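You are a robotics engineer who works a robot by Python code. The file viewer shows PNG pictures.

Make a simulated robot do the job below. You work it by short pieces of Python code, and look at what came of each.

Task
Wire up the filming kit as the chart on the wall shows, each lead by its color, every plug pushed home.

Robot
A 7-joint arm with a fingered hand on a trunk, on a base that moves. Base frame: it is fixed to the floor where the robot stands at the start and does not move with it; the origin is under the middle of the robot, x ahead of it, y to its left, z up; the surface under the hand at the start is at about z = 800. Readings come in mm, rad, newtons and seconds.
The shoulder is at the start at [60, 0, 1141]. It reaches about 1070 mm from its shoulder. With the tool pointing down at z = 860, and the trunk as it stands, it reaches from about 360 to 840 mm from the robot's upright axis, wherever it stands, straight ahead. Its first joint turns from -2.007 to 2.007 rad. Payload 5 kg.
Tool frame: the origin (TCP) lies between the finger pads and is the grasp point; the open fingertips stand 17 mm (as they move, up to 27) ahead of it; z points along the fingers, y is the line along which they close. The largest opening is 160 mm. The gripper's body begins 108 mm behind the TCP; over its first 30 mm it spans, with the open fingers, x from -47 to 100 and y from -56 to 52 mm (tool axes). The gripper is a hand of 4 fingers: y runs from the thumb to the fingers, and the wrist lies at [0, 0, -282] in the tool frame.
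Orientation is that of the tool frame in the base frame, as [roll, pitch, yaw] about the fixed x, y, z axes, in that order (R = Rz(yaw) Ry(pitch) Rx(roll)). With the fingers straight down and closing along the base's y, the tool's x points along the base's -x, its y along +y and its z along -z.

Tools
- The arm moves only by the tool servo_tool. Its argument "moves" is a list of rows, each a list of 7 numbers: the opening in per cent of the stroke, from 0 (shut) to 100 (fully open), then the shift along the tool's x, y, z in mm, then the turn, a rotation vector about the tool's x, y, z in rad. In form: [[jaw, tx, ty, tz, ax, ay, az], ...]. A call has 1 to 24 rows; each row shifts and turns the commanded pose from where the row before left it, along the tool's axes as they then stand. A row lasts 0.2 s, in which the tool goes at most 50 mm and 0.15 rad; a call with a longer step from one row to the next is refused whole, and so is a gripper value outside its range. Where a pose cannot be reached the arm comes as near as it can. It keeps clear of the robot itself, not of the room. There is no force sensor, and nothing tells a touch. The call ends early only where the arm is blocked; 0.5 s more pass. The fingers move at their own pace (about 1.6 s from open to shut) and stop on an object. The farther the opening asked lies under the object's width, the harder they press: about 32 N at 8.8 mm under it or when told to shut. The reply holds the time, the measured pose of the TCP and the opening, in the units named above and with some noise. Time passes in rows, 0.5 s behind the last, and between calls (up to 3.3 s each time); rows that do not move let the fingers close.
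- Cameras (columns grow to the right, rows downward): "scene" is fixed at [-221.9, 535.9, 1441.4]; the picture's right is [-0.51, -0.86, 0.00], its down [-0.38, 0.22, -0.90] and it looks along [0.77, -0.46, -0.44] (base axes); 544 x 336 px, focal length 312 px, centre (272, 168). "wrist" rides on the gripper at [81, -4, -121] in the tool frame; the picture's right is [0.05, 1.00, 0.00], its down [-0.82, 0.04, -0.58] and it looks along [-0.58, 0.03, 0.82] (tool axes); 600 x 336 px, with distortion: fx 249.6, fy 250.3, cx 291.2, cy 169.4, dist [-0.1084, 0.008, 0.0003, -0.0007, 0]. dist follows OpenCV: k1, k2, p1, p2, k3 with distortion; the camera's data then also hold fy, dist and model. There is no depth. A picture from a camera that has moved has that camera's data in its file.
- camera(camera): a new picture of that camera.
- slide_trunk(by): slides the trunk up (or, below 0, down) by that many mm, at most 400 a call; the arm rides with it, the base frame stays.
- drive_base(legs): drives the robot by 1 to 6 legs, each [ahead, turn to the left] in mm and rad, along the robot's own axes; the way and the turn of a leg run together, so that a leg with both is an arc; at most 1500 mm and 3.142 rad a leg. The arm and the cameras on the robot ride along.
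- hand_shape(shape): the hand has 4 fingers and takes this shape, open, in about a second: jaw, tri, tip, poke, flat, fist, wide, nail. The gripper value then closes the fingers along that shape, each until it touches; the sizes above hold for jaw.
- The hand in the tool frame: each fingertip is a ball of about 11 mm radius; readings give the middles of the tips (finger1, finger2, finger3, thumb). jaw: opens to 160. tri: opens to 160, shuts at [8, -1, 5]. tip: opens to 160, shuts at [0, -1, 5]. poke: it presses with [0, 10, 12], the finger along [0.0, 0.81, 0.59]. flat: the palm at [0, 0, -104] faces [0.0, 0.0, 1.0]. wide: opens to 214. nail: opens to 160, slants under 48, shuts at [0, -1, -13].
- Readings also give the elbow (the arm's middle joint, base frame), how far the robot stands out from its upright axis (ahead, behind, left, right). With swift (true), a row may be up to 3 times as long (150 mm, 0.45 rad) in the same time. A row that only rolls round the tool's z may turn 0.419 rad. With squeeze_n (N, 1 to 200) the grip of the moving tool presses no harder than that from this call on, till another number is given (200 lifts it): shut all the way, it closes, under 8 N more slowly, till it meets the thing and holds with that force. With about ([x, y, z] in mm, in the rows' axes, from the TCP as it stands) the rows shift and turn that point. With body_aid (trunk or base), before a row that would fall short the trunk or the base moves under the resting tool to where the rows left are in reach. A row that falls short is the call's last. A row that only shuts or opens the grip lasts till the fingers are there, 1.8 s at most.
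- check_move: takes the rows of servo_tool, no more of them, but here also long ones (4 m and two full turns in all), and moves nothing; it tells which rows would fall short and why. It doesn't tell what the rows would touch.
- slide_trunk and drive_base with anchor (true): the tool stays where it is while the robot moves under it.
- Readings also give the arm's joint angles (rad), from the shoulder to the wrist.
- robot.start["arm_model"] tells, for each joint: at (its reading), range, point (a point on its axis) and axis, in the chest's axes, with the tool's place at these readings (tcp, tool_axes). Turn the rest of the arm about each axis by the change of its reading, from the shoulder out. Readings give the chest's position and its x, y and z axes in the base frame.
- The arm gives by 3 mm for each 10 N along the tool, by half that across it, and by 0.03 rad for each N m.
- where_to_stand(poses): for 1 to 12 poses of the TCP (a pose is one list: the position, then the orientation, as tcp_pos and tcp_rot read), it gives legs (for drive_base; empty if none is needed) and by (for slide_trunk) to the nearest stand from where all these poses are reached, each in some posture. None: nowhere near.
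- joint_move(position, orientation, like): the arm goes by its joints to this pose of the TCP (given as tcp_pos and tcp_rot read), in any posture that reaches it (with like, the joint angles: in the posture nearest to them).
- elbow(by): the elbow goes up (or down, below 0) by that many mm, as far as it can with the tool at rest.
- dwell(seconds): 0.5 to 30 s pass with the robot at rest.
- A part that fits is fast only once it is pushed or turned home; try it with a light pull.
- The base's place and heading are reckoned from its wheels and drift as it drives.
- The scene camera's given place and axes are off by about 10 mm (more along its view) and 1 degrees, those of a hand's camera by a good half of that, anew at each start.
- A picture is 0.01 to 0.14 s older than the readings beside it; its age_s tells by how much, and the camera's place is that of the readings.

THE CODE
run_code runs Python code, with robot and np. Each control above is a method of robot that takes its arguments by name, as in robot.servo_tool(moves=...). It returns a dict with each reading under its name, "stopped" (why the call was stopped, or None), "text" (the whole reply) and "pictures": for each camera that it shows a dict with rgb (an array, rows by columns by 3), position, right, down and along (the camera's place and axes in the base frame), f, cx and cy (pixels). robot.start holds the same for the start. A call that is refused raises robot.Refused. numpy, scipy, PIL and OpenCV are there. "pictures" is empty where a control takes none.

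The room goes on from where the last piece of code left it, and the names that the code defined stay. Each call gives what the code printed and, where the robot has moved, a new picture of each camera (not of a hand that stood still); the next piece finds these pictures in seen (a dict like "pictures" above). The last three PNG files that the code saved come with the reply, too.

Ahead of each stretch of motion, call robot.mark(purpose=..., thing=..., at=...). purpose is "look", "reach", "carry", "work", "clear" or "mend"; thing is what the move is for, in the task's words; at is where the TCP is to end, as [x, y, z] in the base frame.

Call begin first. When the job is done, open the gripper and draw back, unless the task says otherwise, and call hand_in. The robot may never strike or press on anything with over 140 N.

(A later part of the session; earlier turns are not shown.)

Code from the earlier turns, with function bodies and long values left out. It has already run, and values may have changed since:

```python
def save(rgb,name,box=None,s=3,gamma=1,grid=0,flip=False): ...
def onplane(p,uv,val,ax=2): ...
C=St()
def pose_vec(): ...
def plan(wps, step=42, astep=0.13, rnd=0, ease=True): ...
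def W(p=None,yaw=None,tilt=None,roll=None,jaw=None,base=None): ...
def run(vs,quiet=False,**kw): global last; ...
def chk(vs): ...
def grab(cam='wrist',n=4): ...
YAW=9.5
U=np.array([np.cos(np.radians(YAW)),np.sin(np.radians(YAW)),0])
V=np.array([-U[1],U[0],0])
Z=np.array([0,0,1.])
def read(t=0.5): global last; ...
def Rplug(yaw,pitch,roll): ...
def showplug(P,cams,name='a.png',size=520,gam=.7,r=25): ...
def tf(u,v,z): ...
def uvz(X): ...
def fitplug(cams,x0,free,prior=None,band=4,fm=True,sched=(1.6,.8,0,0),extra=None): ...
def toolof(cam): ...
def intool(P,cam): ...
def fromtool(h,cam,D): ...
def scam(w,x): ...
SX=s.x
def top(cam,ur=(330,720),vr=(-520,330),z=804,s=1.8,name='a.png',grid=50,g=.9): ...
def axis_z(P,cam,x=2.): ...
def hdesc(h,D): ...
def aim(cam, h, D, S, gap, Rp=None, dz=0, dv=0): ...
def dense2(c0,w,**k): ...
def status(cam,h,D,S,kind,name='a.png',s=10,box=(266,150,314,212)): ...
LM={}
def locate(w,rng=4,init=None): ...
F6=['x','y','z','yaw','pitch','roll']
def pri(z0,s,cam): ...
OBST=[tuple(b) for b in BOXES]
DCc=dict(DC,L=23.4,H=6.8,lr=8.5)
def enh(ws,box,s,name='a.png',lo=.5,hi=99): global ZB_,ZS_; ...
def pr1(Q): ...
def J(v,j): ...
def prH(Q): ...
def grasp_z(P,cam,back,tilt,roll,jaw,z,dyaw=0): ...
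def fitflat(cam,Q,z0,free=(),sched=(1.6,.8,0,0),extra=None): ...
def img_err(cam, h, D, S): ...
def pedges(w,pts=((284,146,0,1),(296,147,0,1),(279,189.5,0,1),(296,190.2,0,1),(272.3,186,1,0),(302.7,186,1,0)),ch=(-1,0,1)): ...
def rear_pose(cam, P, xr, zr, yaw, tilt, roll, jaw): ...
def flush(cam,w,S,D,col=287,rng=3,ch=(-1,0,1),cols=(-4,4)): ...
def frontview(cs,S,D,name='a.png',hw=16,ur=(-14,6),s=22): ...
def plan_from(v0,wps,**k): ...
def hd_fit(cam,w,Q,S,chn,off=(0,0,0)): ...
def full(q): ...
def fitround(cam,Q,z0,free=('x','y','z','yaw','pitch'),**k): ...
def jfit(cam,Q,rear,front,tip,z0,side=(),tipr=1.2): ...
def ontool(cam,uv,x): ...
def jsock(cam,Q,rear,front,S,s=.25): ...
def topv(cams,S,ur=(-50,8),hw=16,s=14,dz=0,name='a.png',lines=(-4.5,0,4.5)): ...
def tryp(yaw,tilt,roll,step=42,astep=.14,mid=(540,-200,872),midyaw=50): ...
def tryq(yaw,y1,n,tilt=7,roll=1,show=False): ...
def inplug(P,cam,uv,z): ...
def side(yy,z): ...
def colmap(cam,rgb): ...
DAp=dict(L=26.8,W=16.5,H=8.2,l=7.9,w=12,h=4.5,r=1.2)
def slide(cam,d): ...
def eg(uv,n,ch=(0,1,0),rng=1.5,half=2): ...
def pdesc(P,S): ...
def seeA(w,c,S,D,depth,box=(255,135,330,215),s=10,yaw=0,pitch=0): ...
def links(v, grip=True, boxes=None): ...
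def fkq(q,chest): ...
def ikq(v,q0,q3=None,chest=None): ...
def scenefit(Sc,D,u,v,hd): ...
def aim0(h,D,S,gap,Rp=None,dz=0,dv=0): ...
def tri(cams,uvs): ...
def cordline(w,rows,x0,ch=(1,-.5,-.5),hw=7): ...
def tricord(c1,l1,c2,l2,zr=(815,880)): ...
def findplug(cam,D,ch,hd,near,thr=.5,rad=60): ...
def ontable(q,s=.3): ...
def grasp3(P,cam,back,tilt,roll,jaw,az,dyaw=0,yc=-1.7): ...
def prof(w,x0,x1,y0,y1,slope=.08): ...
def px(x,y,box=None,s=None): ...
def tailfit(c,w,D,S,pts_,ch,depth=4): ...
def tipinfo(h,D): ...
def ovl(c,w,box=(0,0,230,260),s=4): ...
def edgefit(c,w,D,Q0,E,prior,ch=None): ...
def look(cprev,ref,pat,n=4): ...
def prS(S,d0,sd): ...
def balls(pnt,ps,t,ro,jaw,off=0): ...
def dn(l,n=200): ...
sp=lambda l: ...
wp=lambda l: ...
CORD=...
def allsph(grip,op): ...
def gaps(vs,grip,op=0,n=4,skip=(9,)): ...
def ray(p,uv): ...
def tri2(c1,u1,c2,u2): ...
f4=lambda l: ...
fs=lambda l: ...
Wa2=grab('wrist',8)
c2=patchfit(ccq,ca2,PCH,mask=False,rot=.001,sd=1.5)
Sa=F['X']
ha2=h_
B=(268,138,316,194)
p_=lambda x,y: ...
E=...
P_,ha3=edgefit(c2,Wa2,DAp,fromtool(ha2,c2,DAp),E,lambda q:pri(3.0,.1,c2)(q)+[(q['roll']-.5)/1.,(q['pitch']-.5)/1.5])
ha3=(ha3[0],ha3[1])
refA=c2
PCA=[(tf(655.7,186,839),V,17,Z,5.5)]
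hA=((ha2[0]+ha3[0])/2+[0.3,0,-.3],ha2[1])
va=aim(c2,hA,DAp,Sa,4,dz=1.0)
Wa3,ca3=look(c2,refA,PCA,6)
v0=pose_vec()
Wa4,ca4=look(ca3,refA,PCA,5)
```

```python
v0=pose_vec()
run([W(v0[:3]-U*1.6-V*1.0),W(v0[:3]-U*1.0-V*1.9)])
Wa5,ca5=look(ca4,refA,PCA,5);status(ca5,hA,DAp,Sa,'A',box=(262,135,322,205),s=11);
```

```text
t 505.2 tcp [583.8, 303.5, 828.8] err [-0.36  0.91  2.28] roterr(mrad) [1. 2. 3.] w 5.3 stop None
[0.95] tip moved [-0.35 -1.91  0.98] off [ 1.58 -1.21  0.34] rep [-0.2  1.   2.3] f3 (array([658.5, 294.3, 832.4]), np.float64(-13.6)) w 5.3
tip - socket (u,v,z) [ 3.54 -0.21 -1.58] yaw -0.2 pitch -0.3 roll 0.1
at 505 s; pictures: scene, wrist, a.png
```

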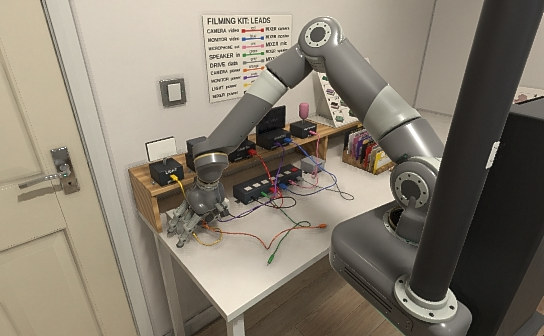

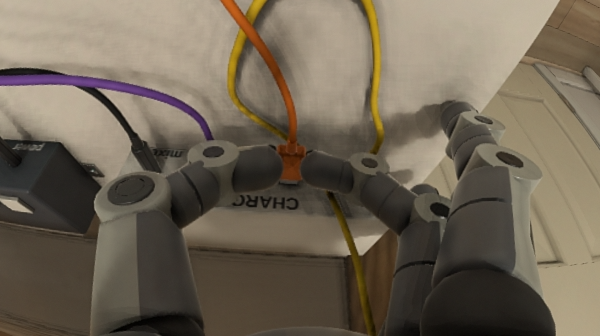

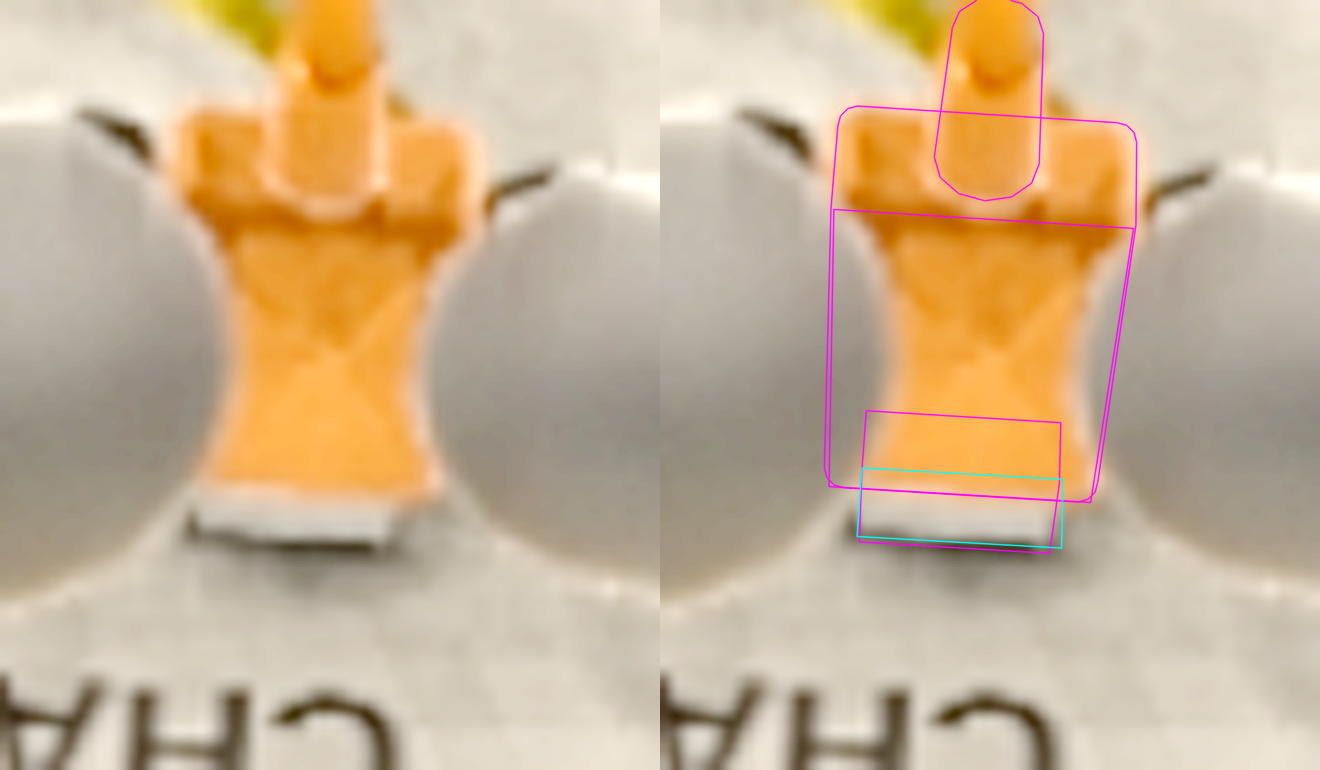

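```python
v0=pose_vec()
run([W(v0[:3]+U*2-Z*.8),W(v0[:3]+U*4.5-Z*1.0+V*.1)])
Wa6,ca6=look(ca5,refA,PCA,4);status(ca6,hA,DAp,Sa,'A',box=(262,135,322,205),s=11);
```

```text
t 505.8 tcp [585.9, 304.2, 828.6] err [-2.68  0.77  3.08] roterr(mrad) [1. 2. 3.] w 5.4 stop None
[0.94] tip moved [ 1.48  0.26 -0.28] off [-1.45 -1.06  1.06] rep [-2.5  1.2  3.1] f3 (array([659.8, 294.6, 831.8]), np.float64(-14.9)) w 5.4
tip - socket (u,v,z) [ 5.    0.07 -1.97] yaw -0.2 pitch -0.5 roll 0.0
at 506 s; pictures: scene, wrist, a.png
```

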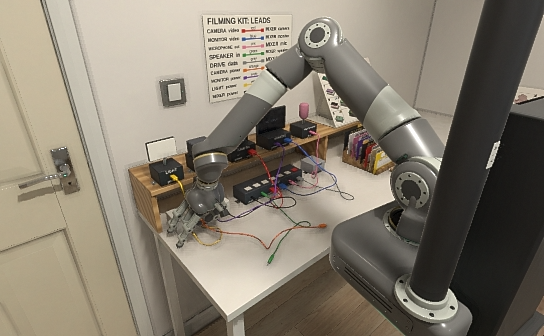

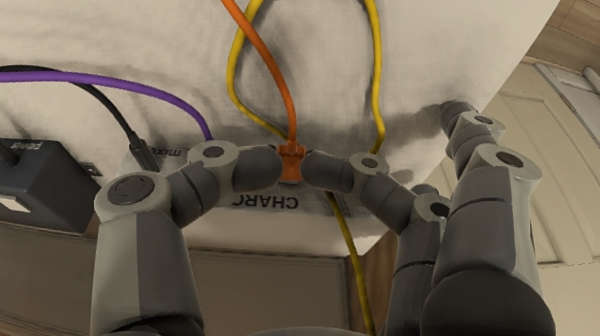

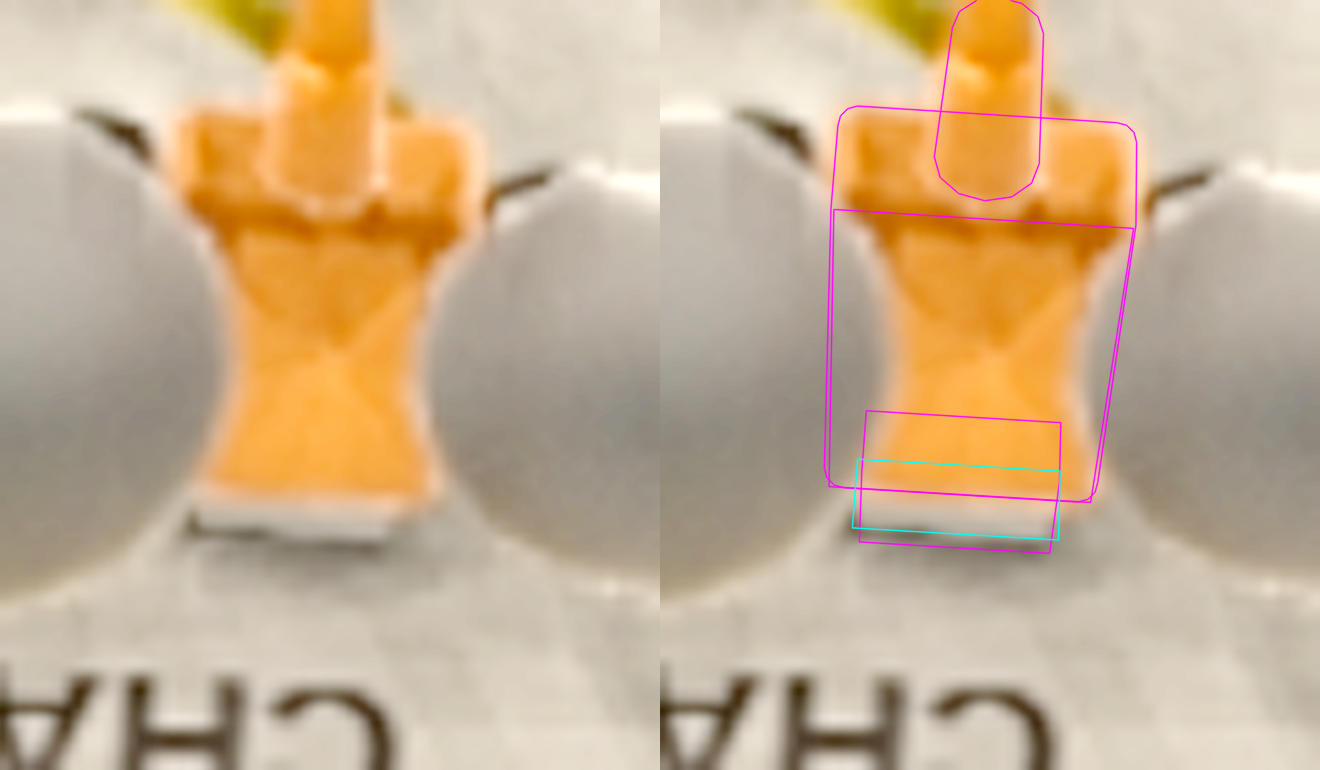

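```python
v0=pose_vec()
run([W(v0[:3]+U*1.5),W(v0[:3]+U*4.5-Z*.2),W(v0[:3]+U*7.5-Z*.4+V*.2)],squeeze_n=200)
Wa7,ca7=look(ca6,refA,PCA,2);status(ca7,hA,DAp,Sa,'A',box=(262,130,322,200),s=11);print(last['fingertips'])
```

```text
t 506.8 tcp [591.5, 304.0, 827.2] err [-4.45 -0.87  2.08] roterr(mrad) [-1.  2.  2.] w 4.7 stop None
[0.86] tip moved [ 6.31 -0.21 -0.54] off [-2.64 -1.47  0.92] rep [-4.5 -0.1  2.1] f3 (array([666.5, 295.9, 830.3]), np.float64(-21.6)) w 4.7
tip - socket (u,v,z) [11.3  -0.2  -2.54] yaw -0.3 pitch -0.5 roll -0.1
[[29.7, 95.3, 3.8], [-0.1, 13.9, -11.5], [-30.2, 95.3, 5.2], [-0.2, -18.1, -11.4]]
at 507 s; pictures: scene, wrist, a.png
```

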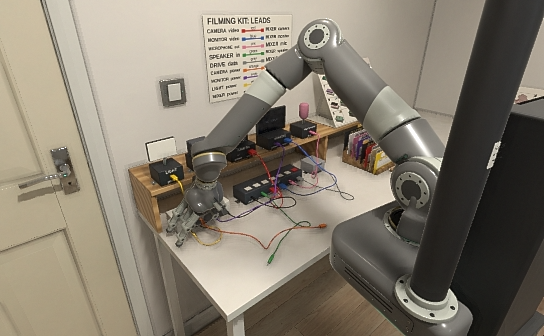

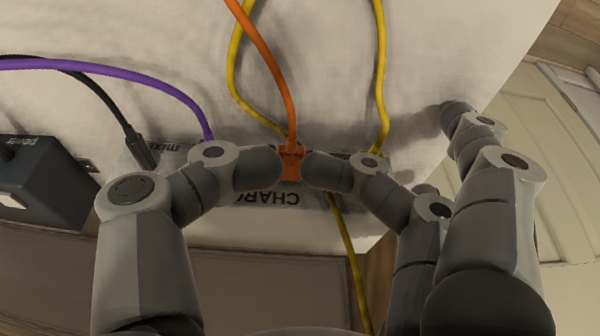

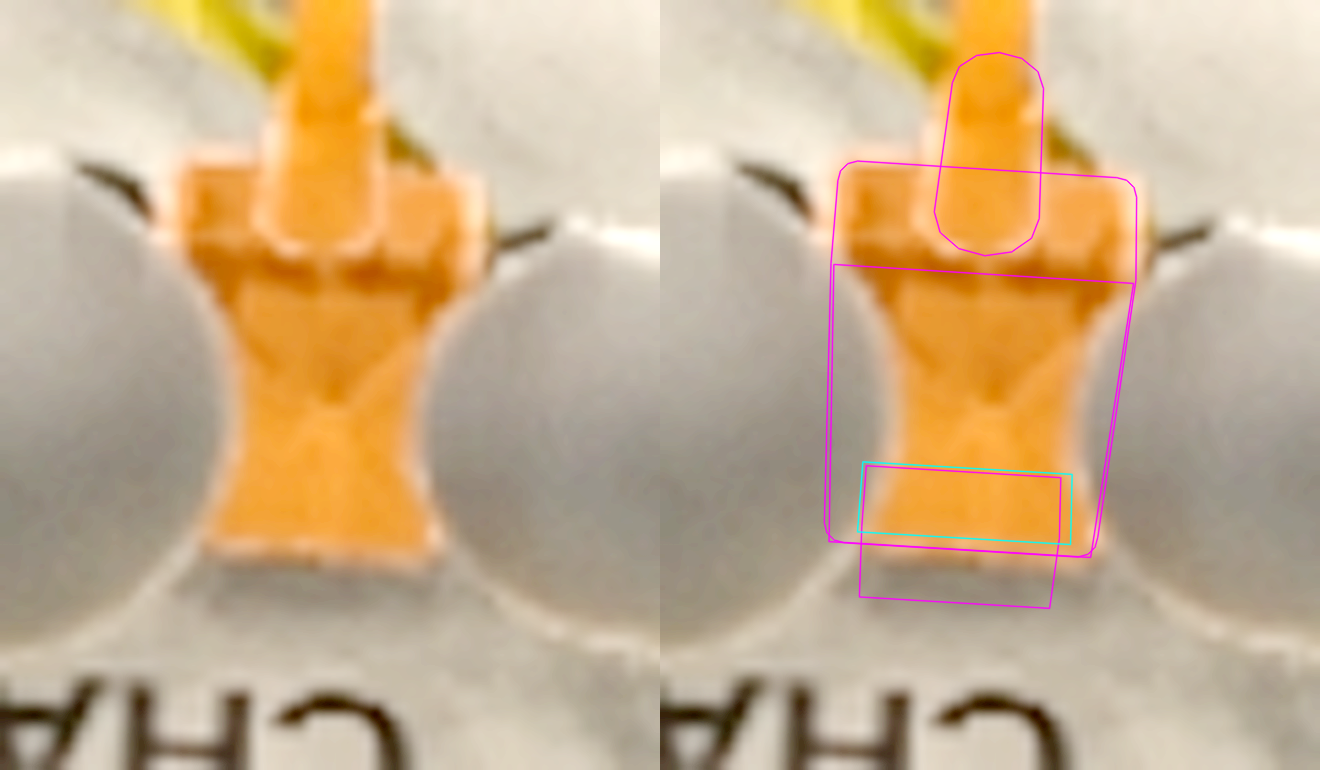

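```python
v0=pose_vec()
run([W(v0[:3]+U*2-Z*.1),W(v0[:3]+U*3.5-Z*.3)])
Wa8,ca8=look(ca7,refA,PCA,2);print(last['fingertips'])
flush(ca7,Wa7,Sa,DAp,ch=(1,0,-1));flush(ca8,Wa8,Sa,DAp,ch=(1,0,-1))
seeA(Wa8,ca8,Sa,DAp,7.9,box=(258,130,322,205),s=10)
```

```text
t 507.6 tcp [592.8, 304.8, 826.9] err [-6.6  -0.65  2.08] roterr(mrad) [-1.  2. -2.] w 4.7 stop None
[0.86] tip moved [0.09 0.14 0.19] off [-6.05 -1.34  1.41] rep [-6.6  0.5  2.1] f3 (array([666.7, 296. , 830.4]), np.float64(-21.8)) w 4.7
[[29.7, 95.3, 3.8], [-0.1, 13.9, -11.5], [-30.2, 95.3, 5.2], [0.4, -17.5, -12.5]]
body to face [-0.04, -0.21]
body to face [-0.55, -0.78]
at 508 s; pictures: scene, wrist, a.png
```

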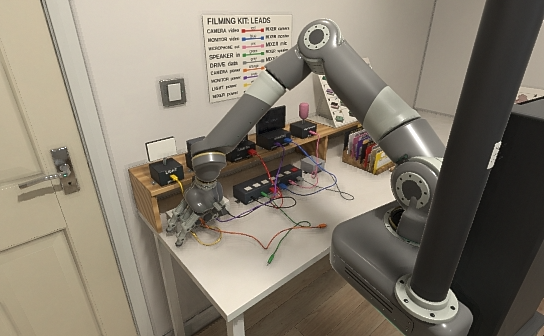

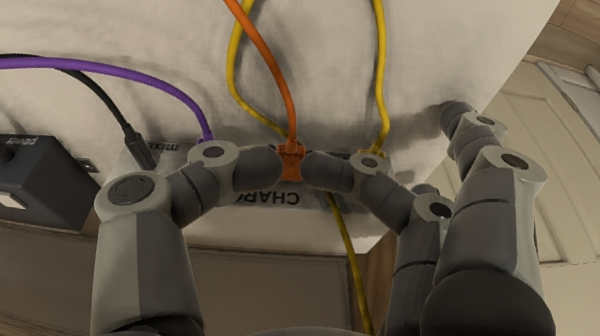

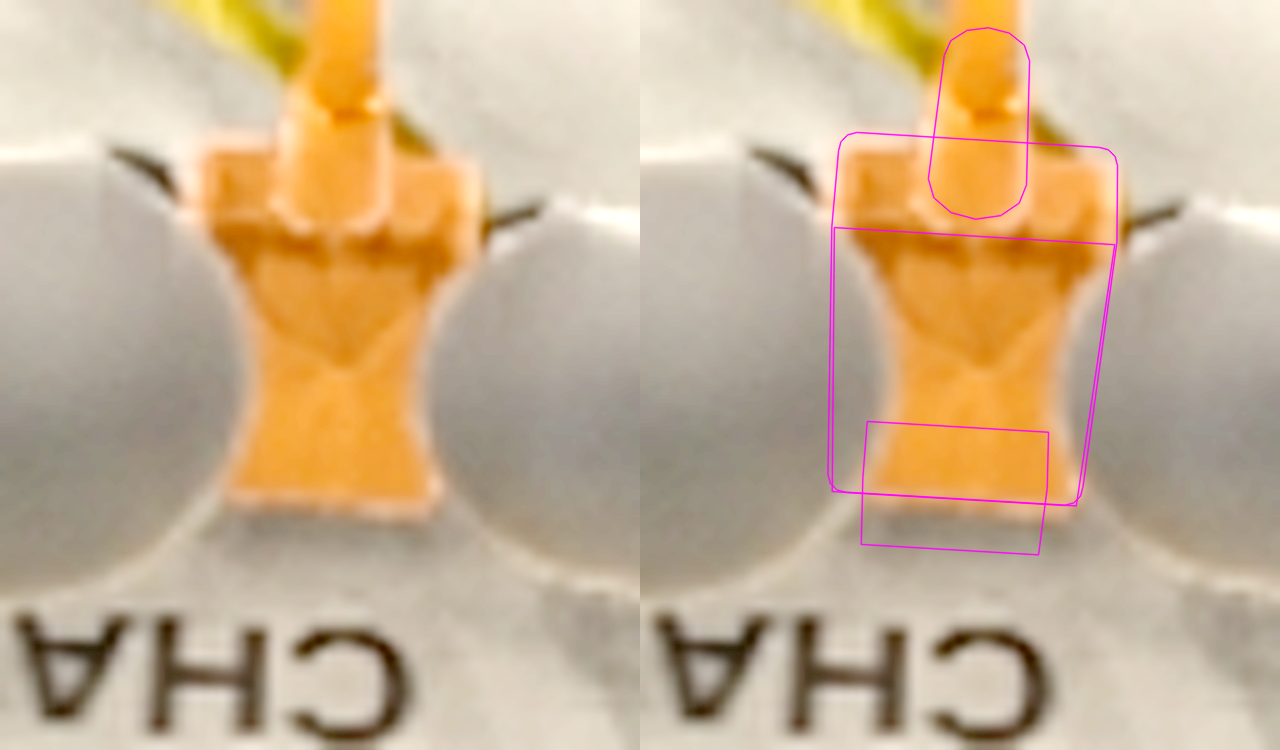

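```python
v0=pose_vec()
run([W(v0[:3]+U*1.5-Z*1.0)])
Wa9,ca9=look(ca8,refA,PCA,2);flush(ca9,Wa9,Sa,DAp,ch=(1,0,-1))
seeA(Wa9,ca9,Sa,DAp,7.9,box=(258,130,322,205),s=10);print(uvz(C.p))
```

```text
t 508.3 tcp [596.0, 305.1, 827.0] err [-4.88 -0.59  3.18] roterr(mrad) [-1.  2. -2.] w 4.2 stop None
[0.78] tip moved [ 4.47  0.35 -0.94] off [-3.08 -0.98  1.47] rep [-4.9  0.2  3.2] f3 (array([671.4, 296.3, 829.4]), np.float64(-26.5)) w 4.2
body to face [-0.37, -0.37]
[643.09 202.33 823.82]
at 508 s; pictures: scene, wrist, a.png
```

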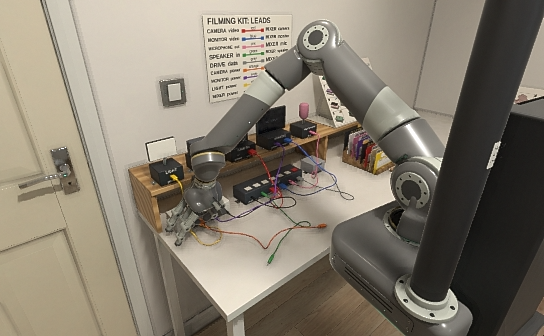

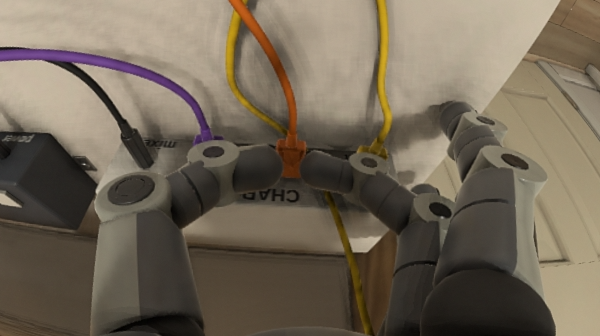

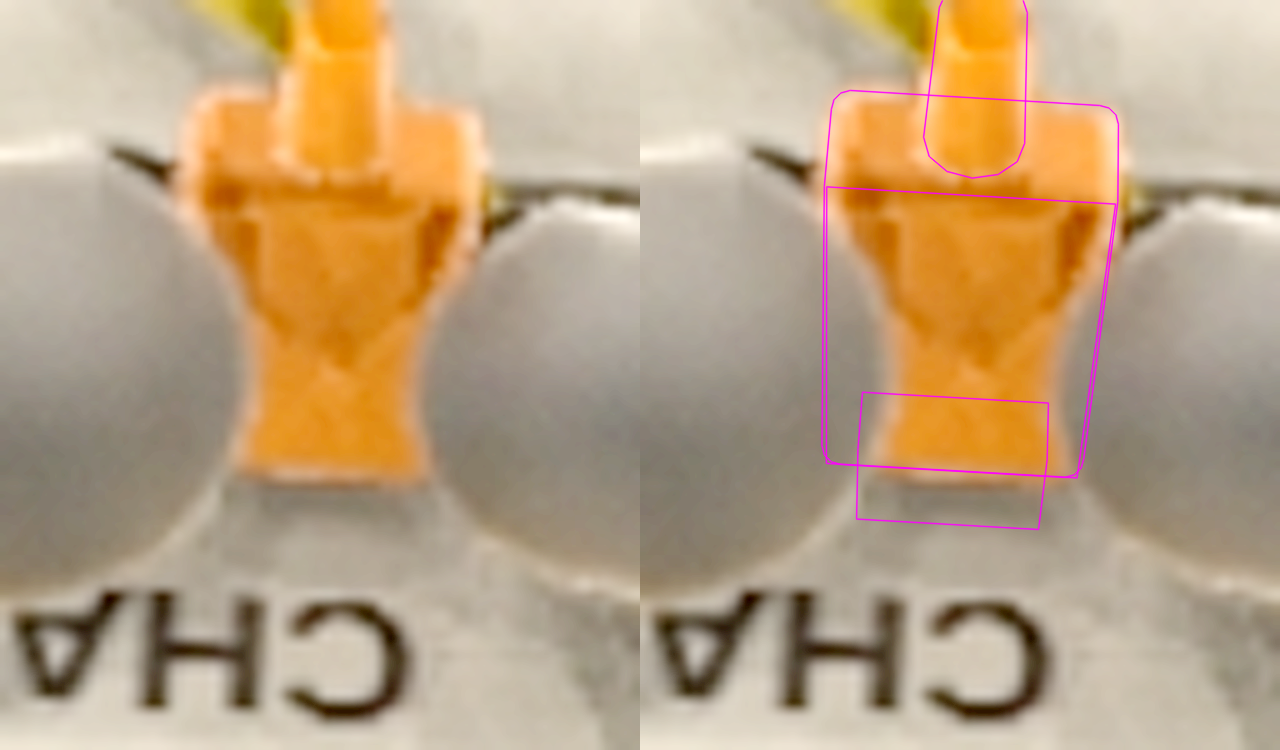

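```python
OBST.append((618,656,191.2,207.8,820,828.6))
v0=pose_vec();b1=W(v0[:3]-U*4.5+Z*2.5,jaw=13);b2=W(tf(628,201,842),jaw=13);b3=W(tf(592,194,874),jaw=12);b4=W(tf(545,165,905),YAW-8,19,2,11)
robot.mark(purpose='clear',thing='orange lead',at=list(b4[:3].round()))
run([W(v0[:3]-U*4.5+Z*2.5,jaw=0),b1],quiet=True)
run(plan([b2,b3,b4],rnd=15,step=30))
Wa10=grab('wrist',6);ca10=locate(Wa10);save(Wa10['rgb'],'a.png',None,2.5,.7)
Sc=scam(grab('scene',8),SX);top(Sc,name='b.png',ur=(280,740),vr=(-330,330),s=2)
Poc=scenefit(Sc,DCc,376,-107,-83)
```

```text
t 511.6 tcp [511.3, 253.4, 905.5] err [1.01 0.71 0.5 ] roterr(mrad) [ 4. -7.  3.] w 19.3 stop None
centre [ 388.42 -104.12  803.6 ] heading -113.2 {'x': 0.47, 'y': 0.51, 'yaw': 1.8}
at 512 s; pictures: scene, wrist, a.png, b.png
```

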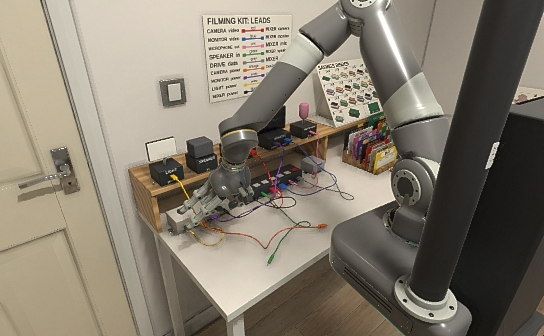

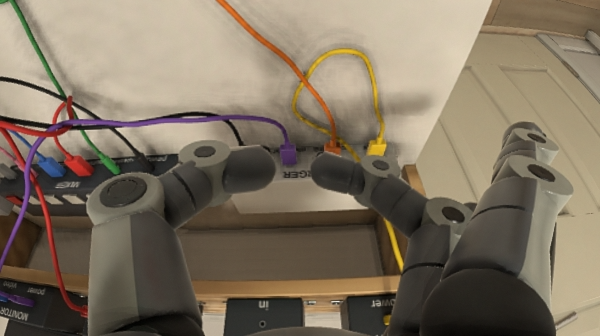

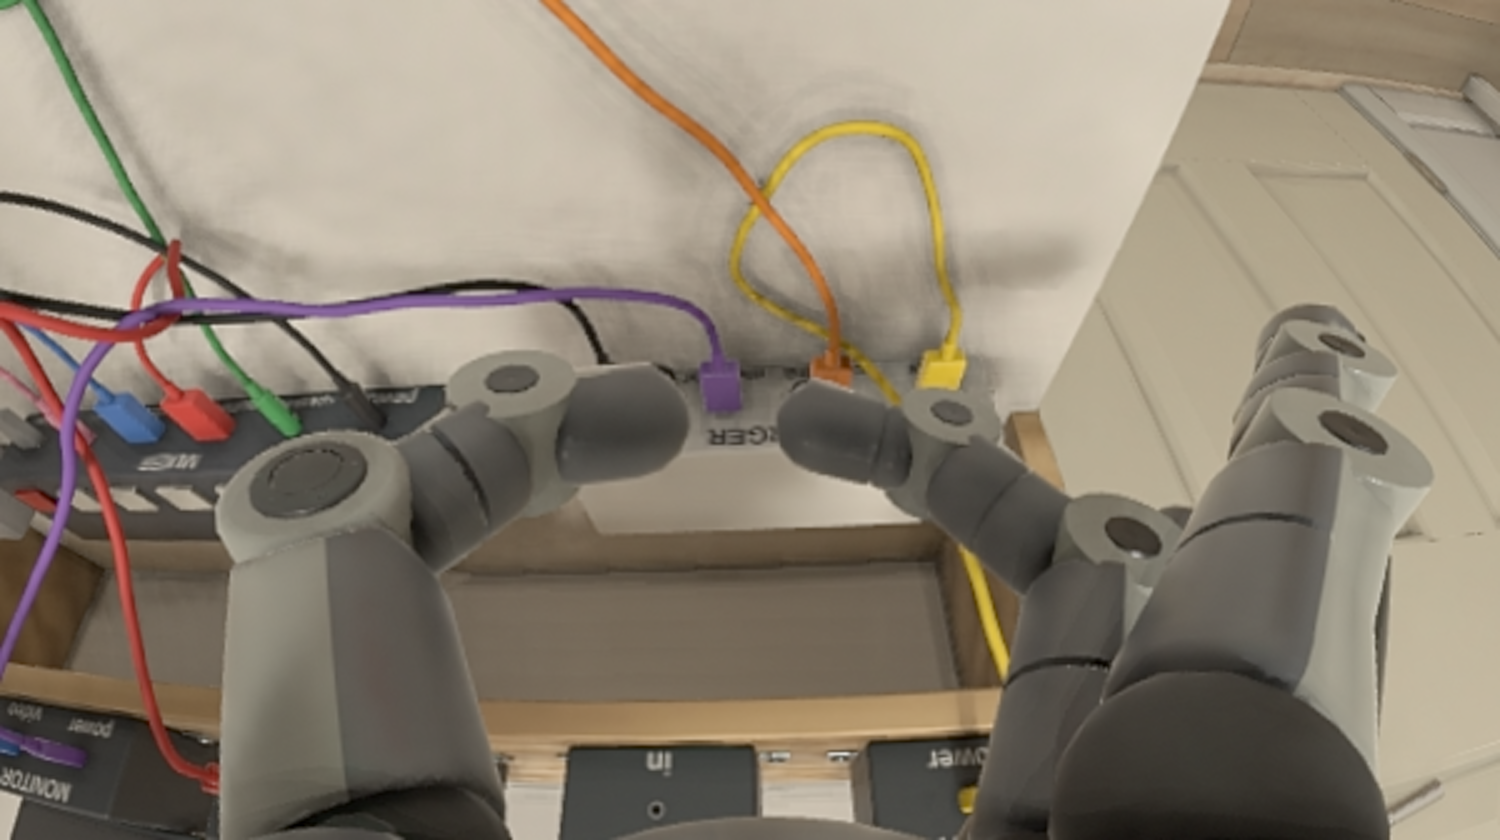

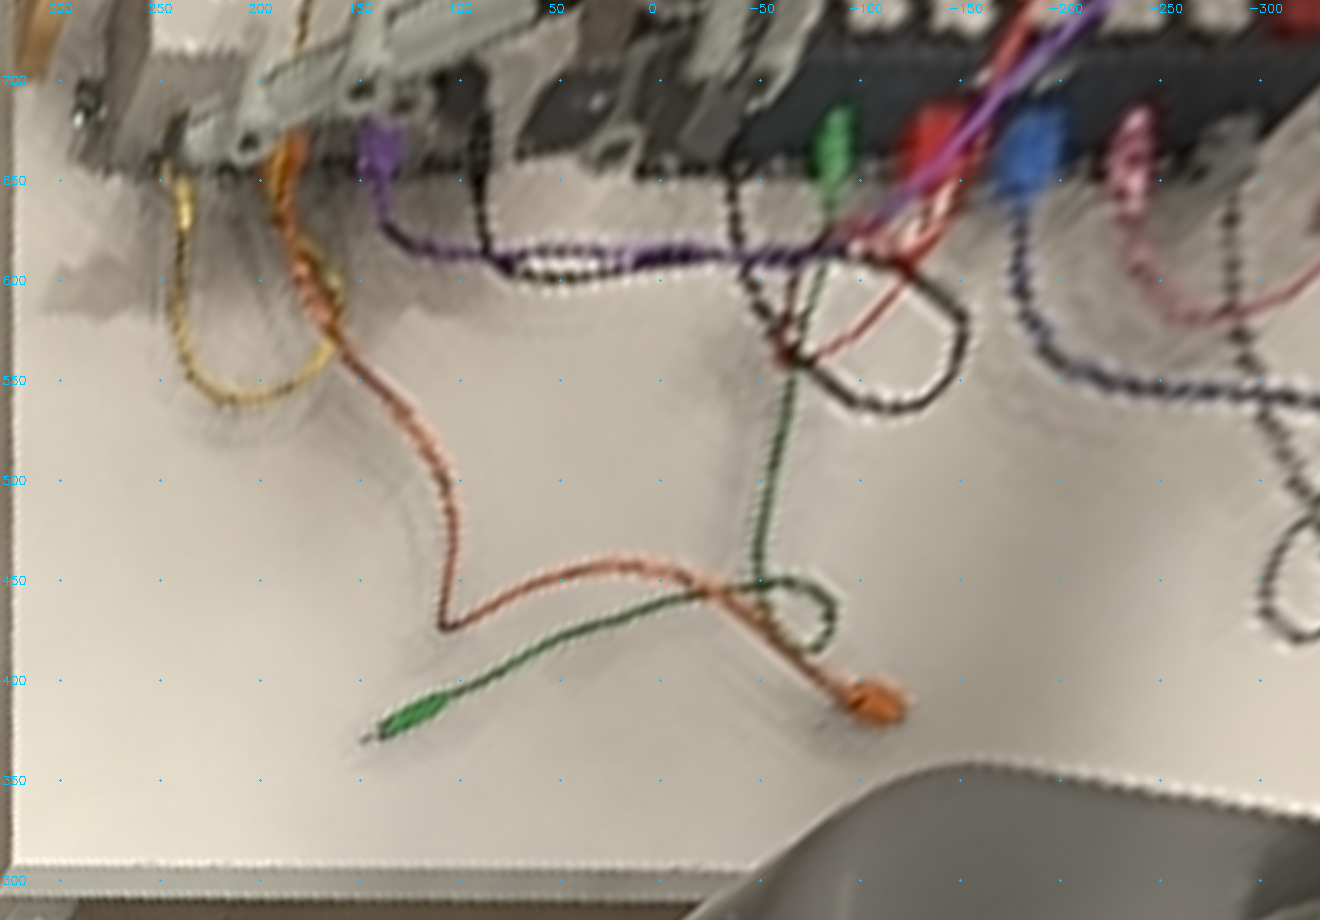

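```python
save(Sc['rgb'],'c.png',(240,200,340,270),12,.8,grid=10)
h1=W(tf(470,60,925),YAW-50,14,3,10);h2=W(tf(392,-78,872),YAW-108,16,3,10)
vs=plan([h1,h2],rnd=60);print(len(vs),gaps([pose_vec()]+vs,False,5));assert 'every row' in chk(vs)['text']
robot.mark(purpose='reach',thing='orange lead',at=list(tf(388,-98,805).round()))
run(vs)
Wc1=grab('wrist',6);cc1=locate(Wc1);print(cc1['n'],cc1['d']);save(Wc1['rgb'],'a.png',None,2.5,.7)
Sc=scam(grab('scene',8),SX)
```

```text
15 [(-4, 'f3', 'yellow'), (80, 'f3', 'blue'), (95, 'f1', 17), (96, 'f3', 3)]
every row is in reach
fingertips at the last pose, as now bent (base frame): [[527.0, 2.0, 886.0], [419.0, -11.0, 886.0], [516.0, -55.0, 900.0], [378.0, -5.0, 886.0]]
t 515.0 tcp [400.0, -12.3, 872.7] err [ 0.5  -0.07  0.7 ] roterr(mrad) [ 1. -2.  1.] w 17.6 stop None
0 [ 0.    0.    0.    0.    0.99 -0.1 ]
at 515 s; pictures: scene, wrist, c.png, a.png
```

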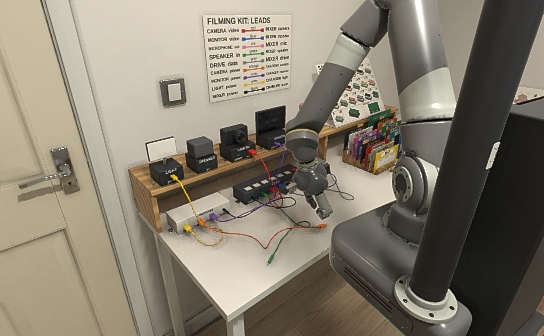

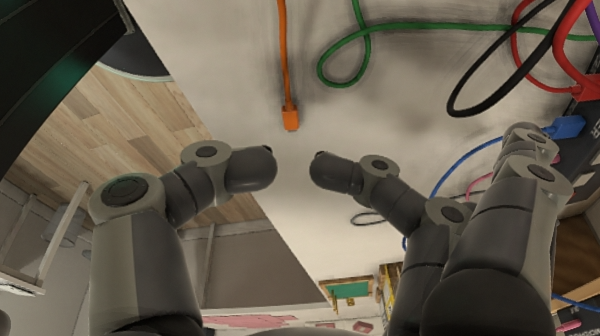

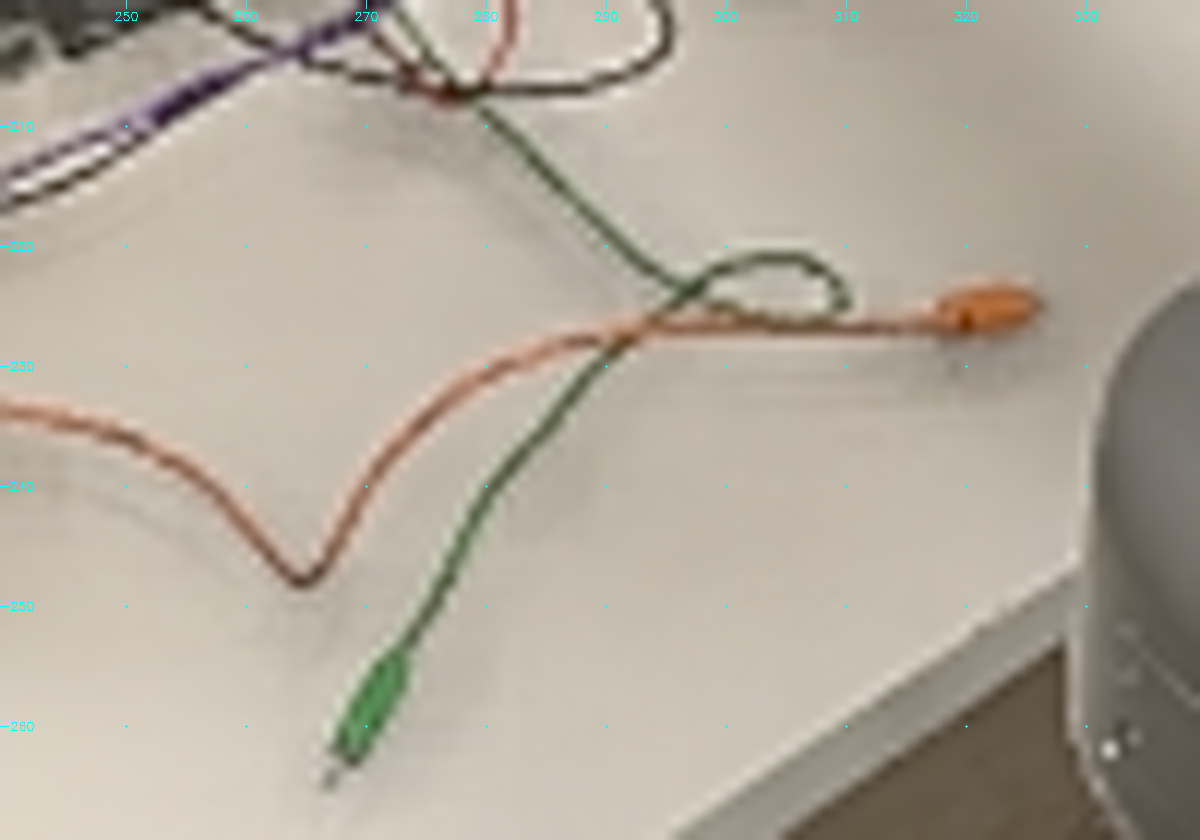

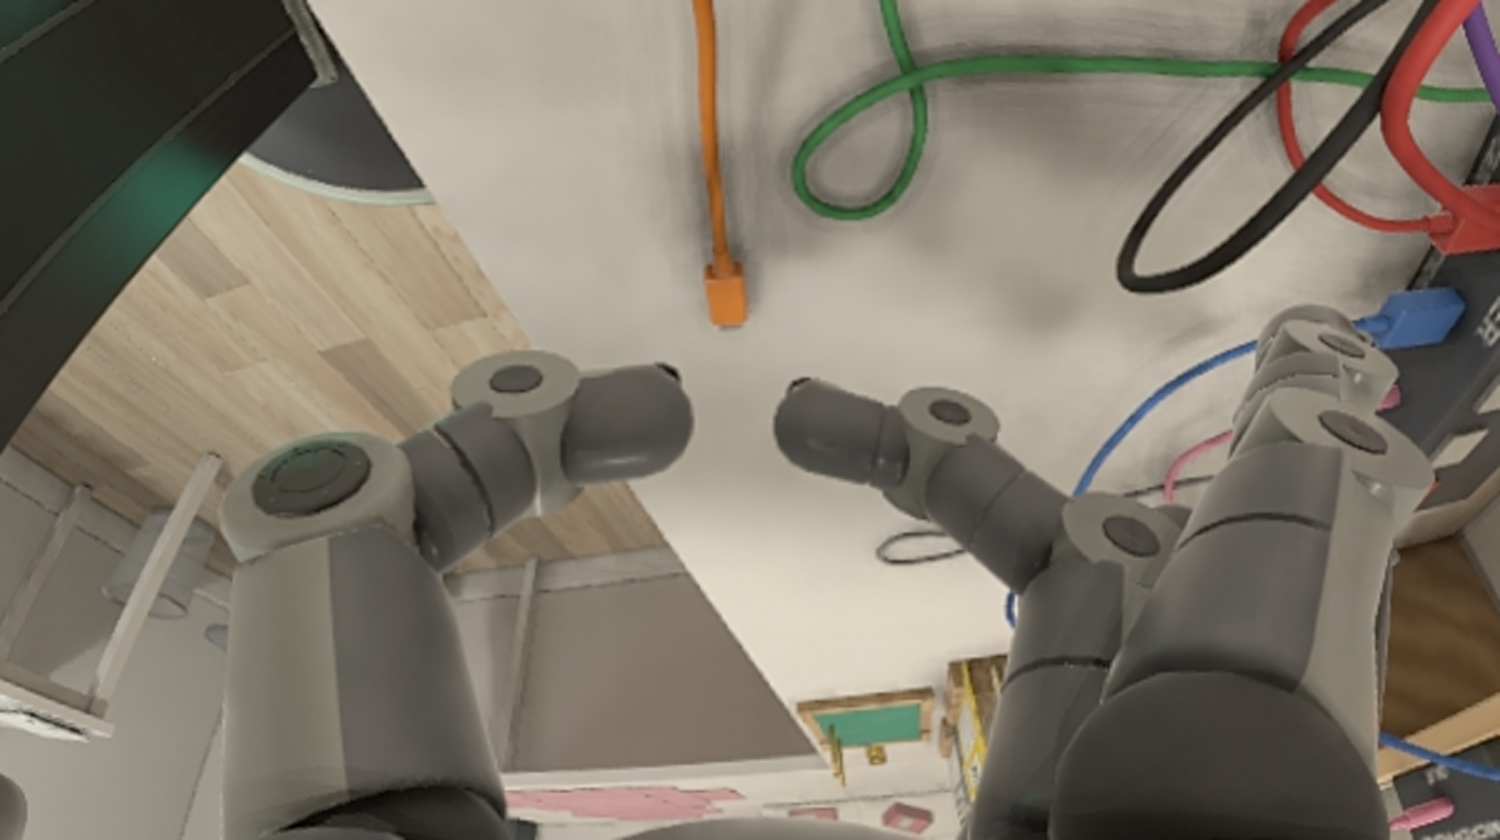

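```python
ch=[1,-.3,-.9]
Pc0=findplug(cc1,DCc,ch,-105,onplane(cc1,(290,118),805),rad=12)
Pc1=fitplug([cc1],Pc0,F6,prior=lambda q:ontable(q,.1)[:1]+[q['roll']/15,q['pitch']/10],sched=(.8,0,0));pdesc(Pc1,np.zeros(3));print(Pc1['sd'],Pc1['rms'])
Q=fitplug([cc1],Pc1,F6+['L','W'],prior=lambda q:ontable(q,.1)[:1]+[q['roll']/15,q['pitch']/4],sched=(0,0));pdesc(Q,np.zeros(3));print(Q['sd'],Q['rms'],Q['L'],Q['W'])
showplug(Pc1,[cc1],'a.png',600,r=24);enh([Wc1],(270,90,312,140),14,'b.png')
print(tri2(Sc,(323,225),cc1,(290.3,118)))
save(Sc['rgb'],'c.png',(250,180,330,230),14,.8,grid=10)
```

```text
front [ 384.   -114.03  803.6 ] heading -99.0 {'x': 0.06, 'y': 0.11, 'yaw': 0.25} rms 0.92
front [ 383.87 -114.72  803.57] tip [ 382.87 -120.74  802.48] rear [387.62 -91.99 807.66] yaw -99.4 pitch -10.1 roll -0.1
{'x': 0.06, 'y': 0.16, 'z': 0.13, 'yaw': 0.24, 'pitch': 0.36, 'roll': 0.78} 0.5965817163472239
front [ 383.85 -114.83  803.56] tip [ 382.86 -120.86  802.55] rear [387.56 -92.22 807.36] yaw -99.3 pitch -9.4 roll -0.0
{'x': 0.07, 'y': 0.14, 'z': 0.1, 'yaw': 0.25, 'pitch': 1.2, 'roll': 0.79, 'L': 0.54, 'W': 0.08} 0.604039275347201 23.218612963624473 12.212317756353585
(array([ 385. , -106.9,  805.6]), np.float64(0.7))
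at 515 s; pictures: a.png, b.png, c.png
```

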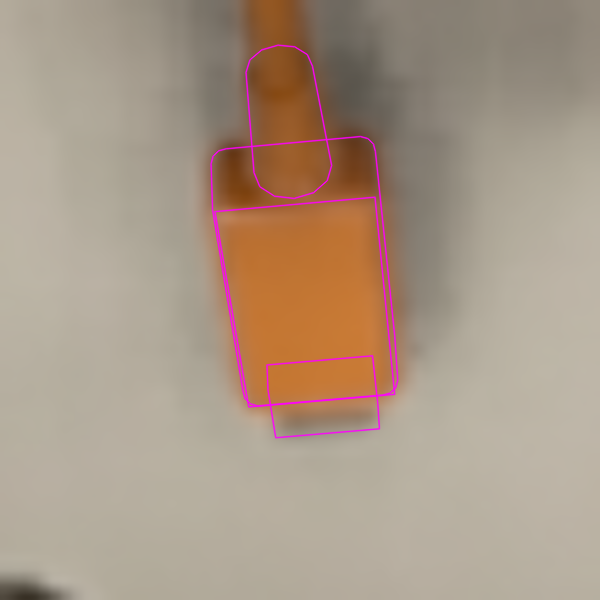

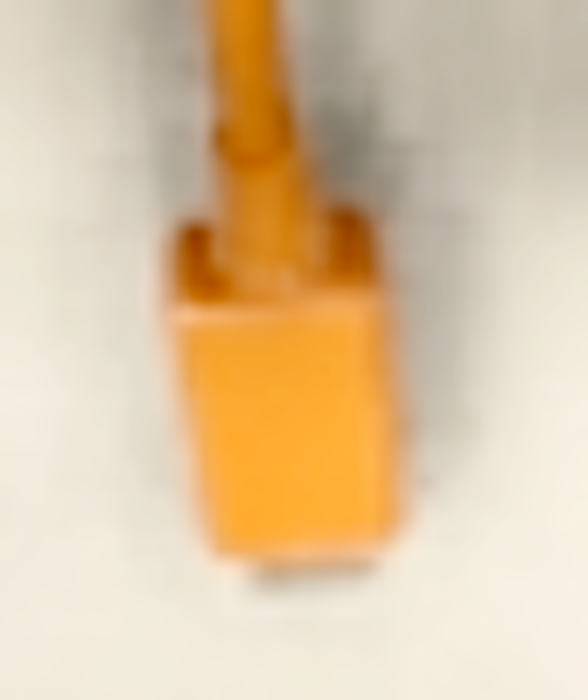

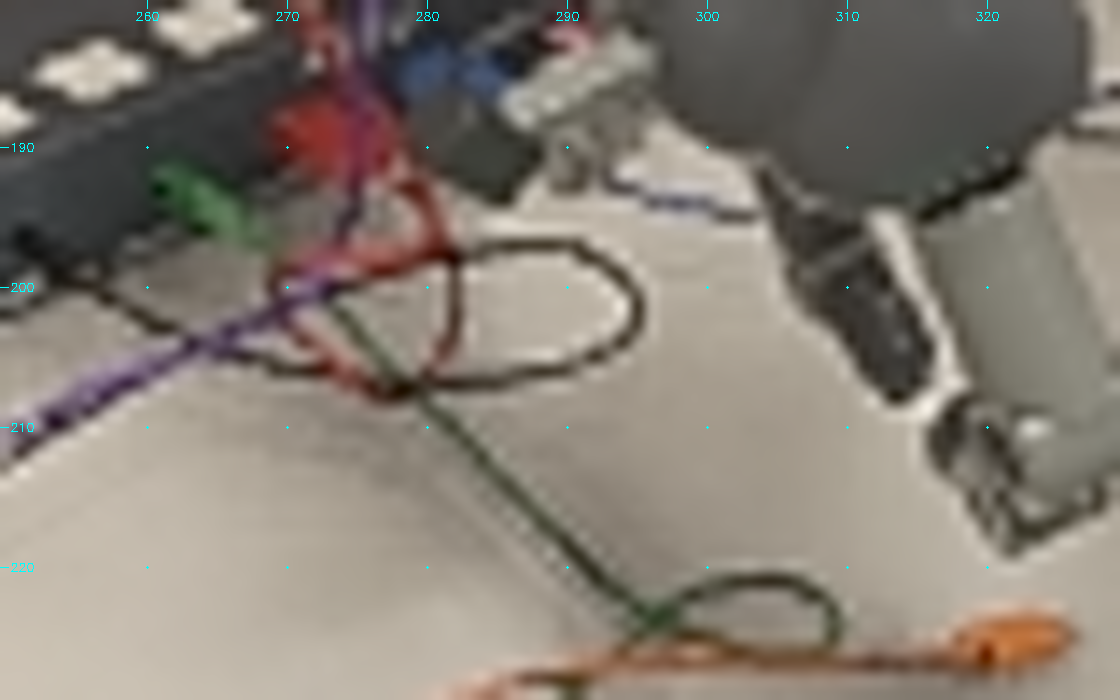

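```python
print(tri2(Sc,(295,201.5),cc1,(1128/2.5,280/2.5)))
bw=wp([(1380,5),(1290,75),(1190,170),(1130,250),(1135,285),(1200,270),(1290,190),(1380,90),(1440,5)])
bs=[(250+x/14-.5,180+y/14-.5) for x,y in[(200,350),(300,375),(420,388),(540,378),(610,350),(640,305),(610,260),(540,243),(450,255),(330,290)]]
k_=tricord(cc1,dn(bw,16),Sc,dn(bs,60),(801,900));print(k_.round())
CORD['black']=dn(k_[:,:3]);CORD.pop('yellow')
Scp=LM['campow']['X'].copy();SPK=(715,770,92,152,1007,1055)
if SPK not in [tuple(b) for b in OBST]: OBST.append(SPK)
for rp in(-24,-30,-35):
    Rr=np.diag([-1.,1,-1])@Rplug(0,rp,0);h_=(np.array([-.5,-1.7,1.5])+Rr[:,0]*(23.4-4.3),Rr)
    print(rp,[(dep,ps,links(aim0(h_,DCc,Scp,-dep,Rplug(YAW+ps,1,4)))[:1]) for dep,ps in((0,8),(3,8),(3,10))])
wg=grasp3(Pc1,cc1,4.4,23,6,9.5,.8);print(uvz(wg[:3]),wg[3]-YAW,gaps([pose_vec(),W(wg[:3]+Z*14,base=wg),wg],False,6),gaps(wg,True,3));chk([wg])
```

```text
(array([485.3, -75. , 863.9]), np.float64(0.2))
[[ 578.  -44.  810.    0.]
 [ 567.  -53.  810.    0.]
 [ 555.  -61.  810.    0.]
 [ 544.  -69.  813.    0.]
 [ 531.  -76.  818.    0.]
 [ 517.  -80.  826.    0.]
 [ 502.  -83.  839.    0.]
 [ 488.  -78.  860.    0.]
 [ 536. -126.  814.    0.]
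 [ 476.  -38.  900.    0.]
 [ 481.  -32.  900.    0.]
 [ 485.  -27.  900.    0.]
 [ 488.  -21.  900.    0.]
 [ 494.  -17.  898.    0.]
 [ 509.  -17.  886.    0.]
 [ 531.  -17.  871.    0.]]
-24 [(0, 8, [(-0.1, 'f3', 7)]), (3, 8, [(-3.1, 'f3', 7)]), (3, 10, [(0.2, 'f3', 7)])]
-30 [(0, 8, [(1.0, 'f3', 7)]), (3, 8, [(-2.0, 'f3', 7)]), (3, 10, [(1.3, 'f3', 7)])]
-35 [(0, 8, [(2.2, 'f3', 7)]), (3, 8, [(-0.8, 'f3', 7)]), (3, 10, [(2.5, 'f3', 7)])]
[388.36 -95.54 807.32] -99.36916785630983 [(-11, 'f1+', 'black'), (49, 'f3', 'blue'), (92, 'f1', 16), (94, 'f1', 15)] [(15, 'f1k1+', 'black'), (60, 'f3', 'blue'), (122, 'f1', 15), (122, 'f1', 16)]
every row is in reach
fingertips at the last pose, as now bent (base frame): [[523.0, 4.0, 824.0], [416.0, -25.0, 822.0], [518.0, -52.0, 844.0], [376.0, -24.0, 819.0]]
at 515 s; pictures: scene, wrist
```

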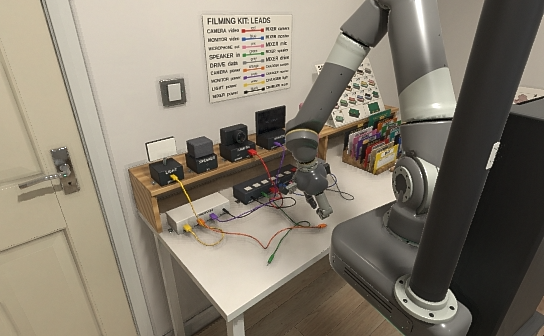

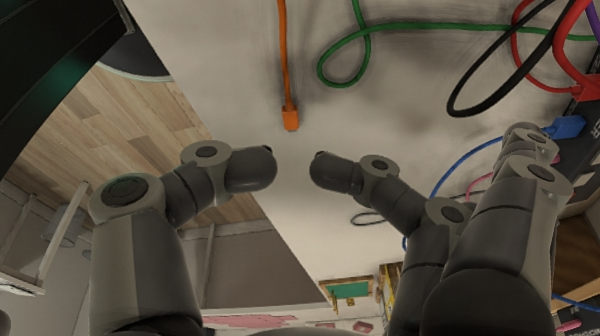

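```python
CORD['black']=dn([(578,-44,810),(555,-61,810),(531,-76,818),(517,-80,826),(502,-83,839),(488,-78,860),(483,-64,873),(487,-45,880),(500,-30,878),(520,-22,870),(560,-10,850)])
print(gaps(pose_vec(),False,6))
for dy in(0,-5,-8,-11,-14):
    wg=grasp3(Pc1,cc1,4.4,23,6,10,.8,dyaw=dy);m=W(wg[:3]+Z*25-V*6,yaw=YAW-116,tilt=21,base=wg)
    print(dy,gaps(wg,False,6,2),gaps([pose_vec(),m,wg],False,6,2),gaps(wg,True,3,2))
```

```text
[(23, 'f1k1', 'black'), (80, 'f3', 'blue'), (103, 'f1', 15), (103, 'f1', 16)]
0 [(-9, 'f1+', 'black'), (49, 'f3', 'blue')] [(-14, 'f1k1+', 'black'), (42, 'f3', 'blue')] [(11, 'f1k2', 'black'), (60, 'f3', 'blue')]
-5 [(-12, 'f1k1', 'black'), (42, 'f3', 'blue')] [(-12, 'f1k1', 'black'), (40, 'f3', 'blue')] [(7, 'f1k2', 'black'), (58, 'f3', 'blue')]
-8 [(-12, 'f1k1+', 'black'), (39, 'f3', 'blue')] [(-12, 'f1k1+', 'black'), (39, 'f3', 'blue')] [(4, 'f1k2', 'black'), (58, 'f3', 'blue')]
-11 [(-11, 'f1k1+', 'black'), (37, 'f3', 'blue')] [(-11, 'f1k1+', 'black'), (37, 'f3', 'blue')] [(3, 'f1k2', 'black'), (58, 'f3', 'blue')]
-14 [(-9, 'f1k1+', 'black'), (36, 'f3', 'blue')] [(-9, 'f1k1+', 'black'), (36, 'f3', 'blue')] [(2, 'f1k2', 'black'), (58, 'f3', 'blue')]
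at 515 s; pictures: none, as the robot has not moved
```

```python
wg=grasp3(Pc1,cc1,4.4,23,6,9,.9)
m1=W(wg[:3]+Z*42-V*20-U*2,yaw=wg[3]-5,tilt=19,roll=5,base=wg);m2=W(wg[:3]+Z*12-V*17-U*2,yaw=wg[3]-1,tilt=22,base=wg);m3=W(wg[:3]+Z*2.5-V*4-U*.6,base=wg)
print(gaps([pose_vec(),m1,m2],False,6,2));vs=plan([m1,m2],step=26,astep=.1,rnd=10,ease=False)+[m3,wg];assert 'every row' in chk(vs)['text']
r=run(vs);print(r['fingertips'])
Wc2=grab('wrist',5);cc2=dense2(cc1,Wc2);print(cc2['q'],cc2['dev'],uvz(toolof(cc2)[0]),uvz(np.array(r['tcp_pos'])),uvz(toolof(locate(Wc2))[0]))
Pc2=fitplug([cc2],Pc1,F6,prior=lambda q:ontable(q,.1),sched=(1.6,.8,0,0));pdesc(Pc2,np.zeros(3));h_=intool(Pc2,cc2);hdesc(h_,DCc);tipinfo(h_,DCc);print(axis_z(Pc2,cc2,0),Pc2['rms']);showplug(Pc2,[cc2],'a.png',700,r=28)
Pj=fitplug([cc1,cc2],Pc1,F6,prior=lambda q:ontable(q,1.),sched=(.8,0,0));pdesc(Pj,np.zeros(3));h2_=intool(Pj,cc2);tipinfo(h2_,DCc)
```

```text
[(-7, 'f1k1+', 'black'), (40, 'f3', 'blue')]
every row is in reach
fingertips at the last pose, as now bent (base frame): [[523.0, 4.0, 824.0], [416.0, -25.0, 822.0], [518.0, -52.0, 844.0], [376.0, -24.0, 819.0]]
t 516.4 tcp [397.9, -29.7, 808.3] err [-0.9   0.39  0.89] roterr(mrad) [ 1.  4. -2.] w 14.6 stop None
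[[30.3, 125.2, -14.7], [-0.1, 17.7, -11.5], [-29.7, 125.1, -15.1], [-0.4, -19.9, -13.4]]
1.809619665145874 [-0.12  1.4   0.73] [388.68 -95.05 809.08] [387.54 -94.97 808.3 ] [387.45 -95.87 808.63]
front [ 383.82 -115.15  803.68] tip [ 382.79 -121.15  802.5 ] rear [387.7  -92.51 808.13] yaw -99.7 pitch -11.0 roll 1.1
front [-16.92  -1.98  12.9 ] tip [-22.06  -2.12  16.37] rel yaw -1.5 pitch -34.0 roll -5.1
nail tip: from rear 3.4, under top 3.1, off-centre -0.2
1.5023065304924028 0.6598582621649152
front [ 384.01 -113.73  804.54] tip [ 383.   -119.73  803.35] rear [387.83 -91.09 809.02] yaw -99.6 pitch -11.0 roll 0.6
nail tip: from rear 5.0, under top 3.7, off-centre -0.1
at 516 s; pictures: scene, wrist, a.png
```

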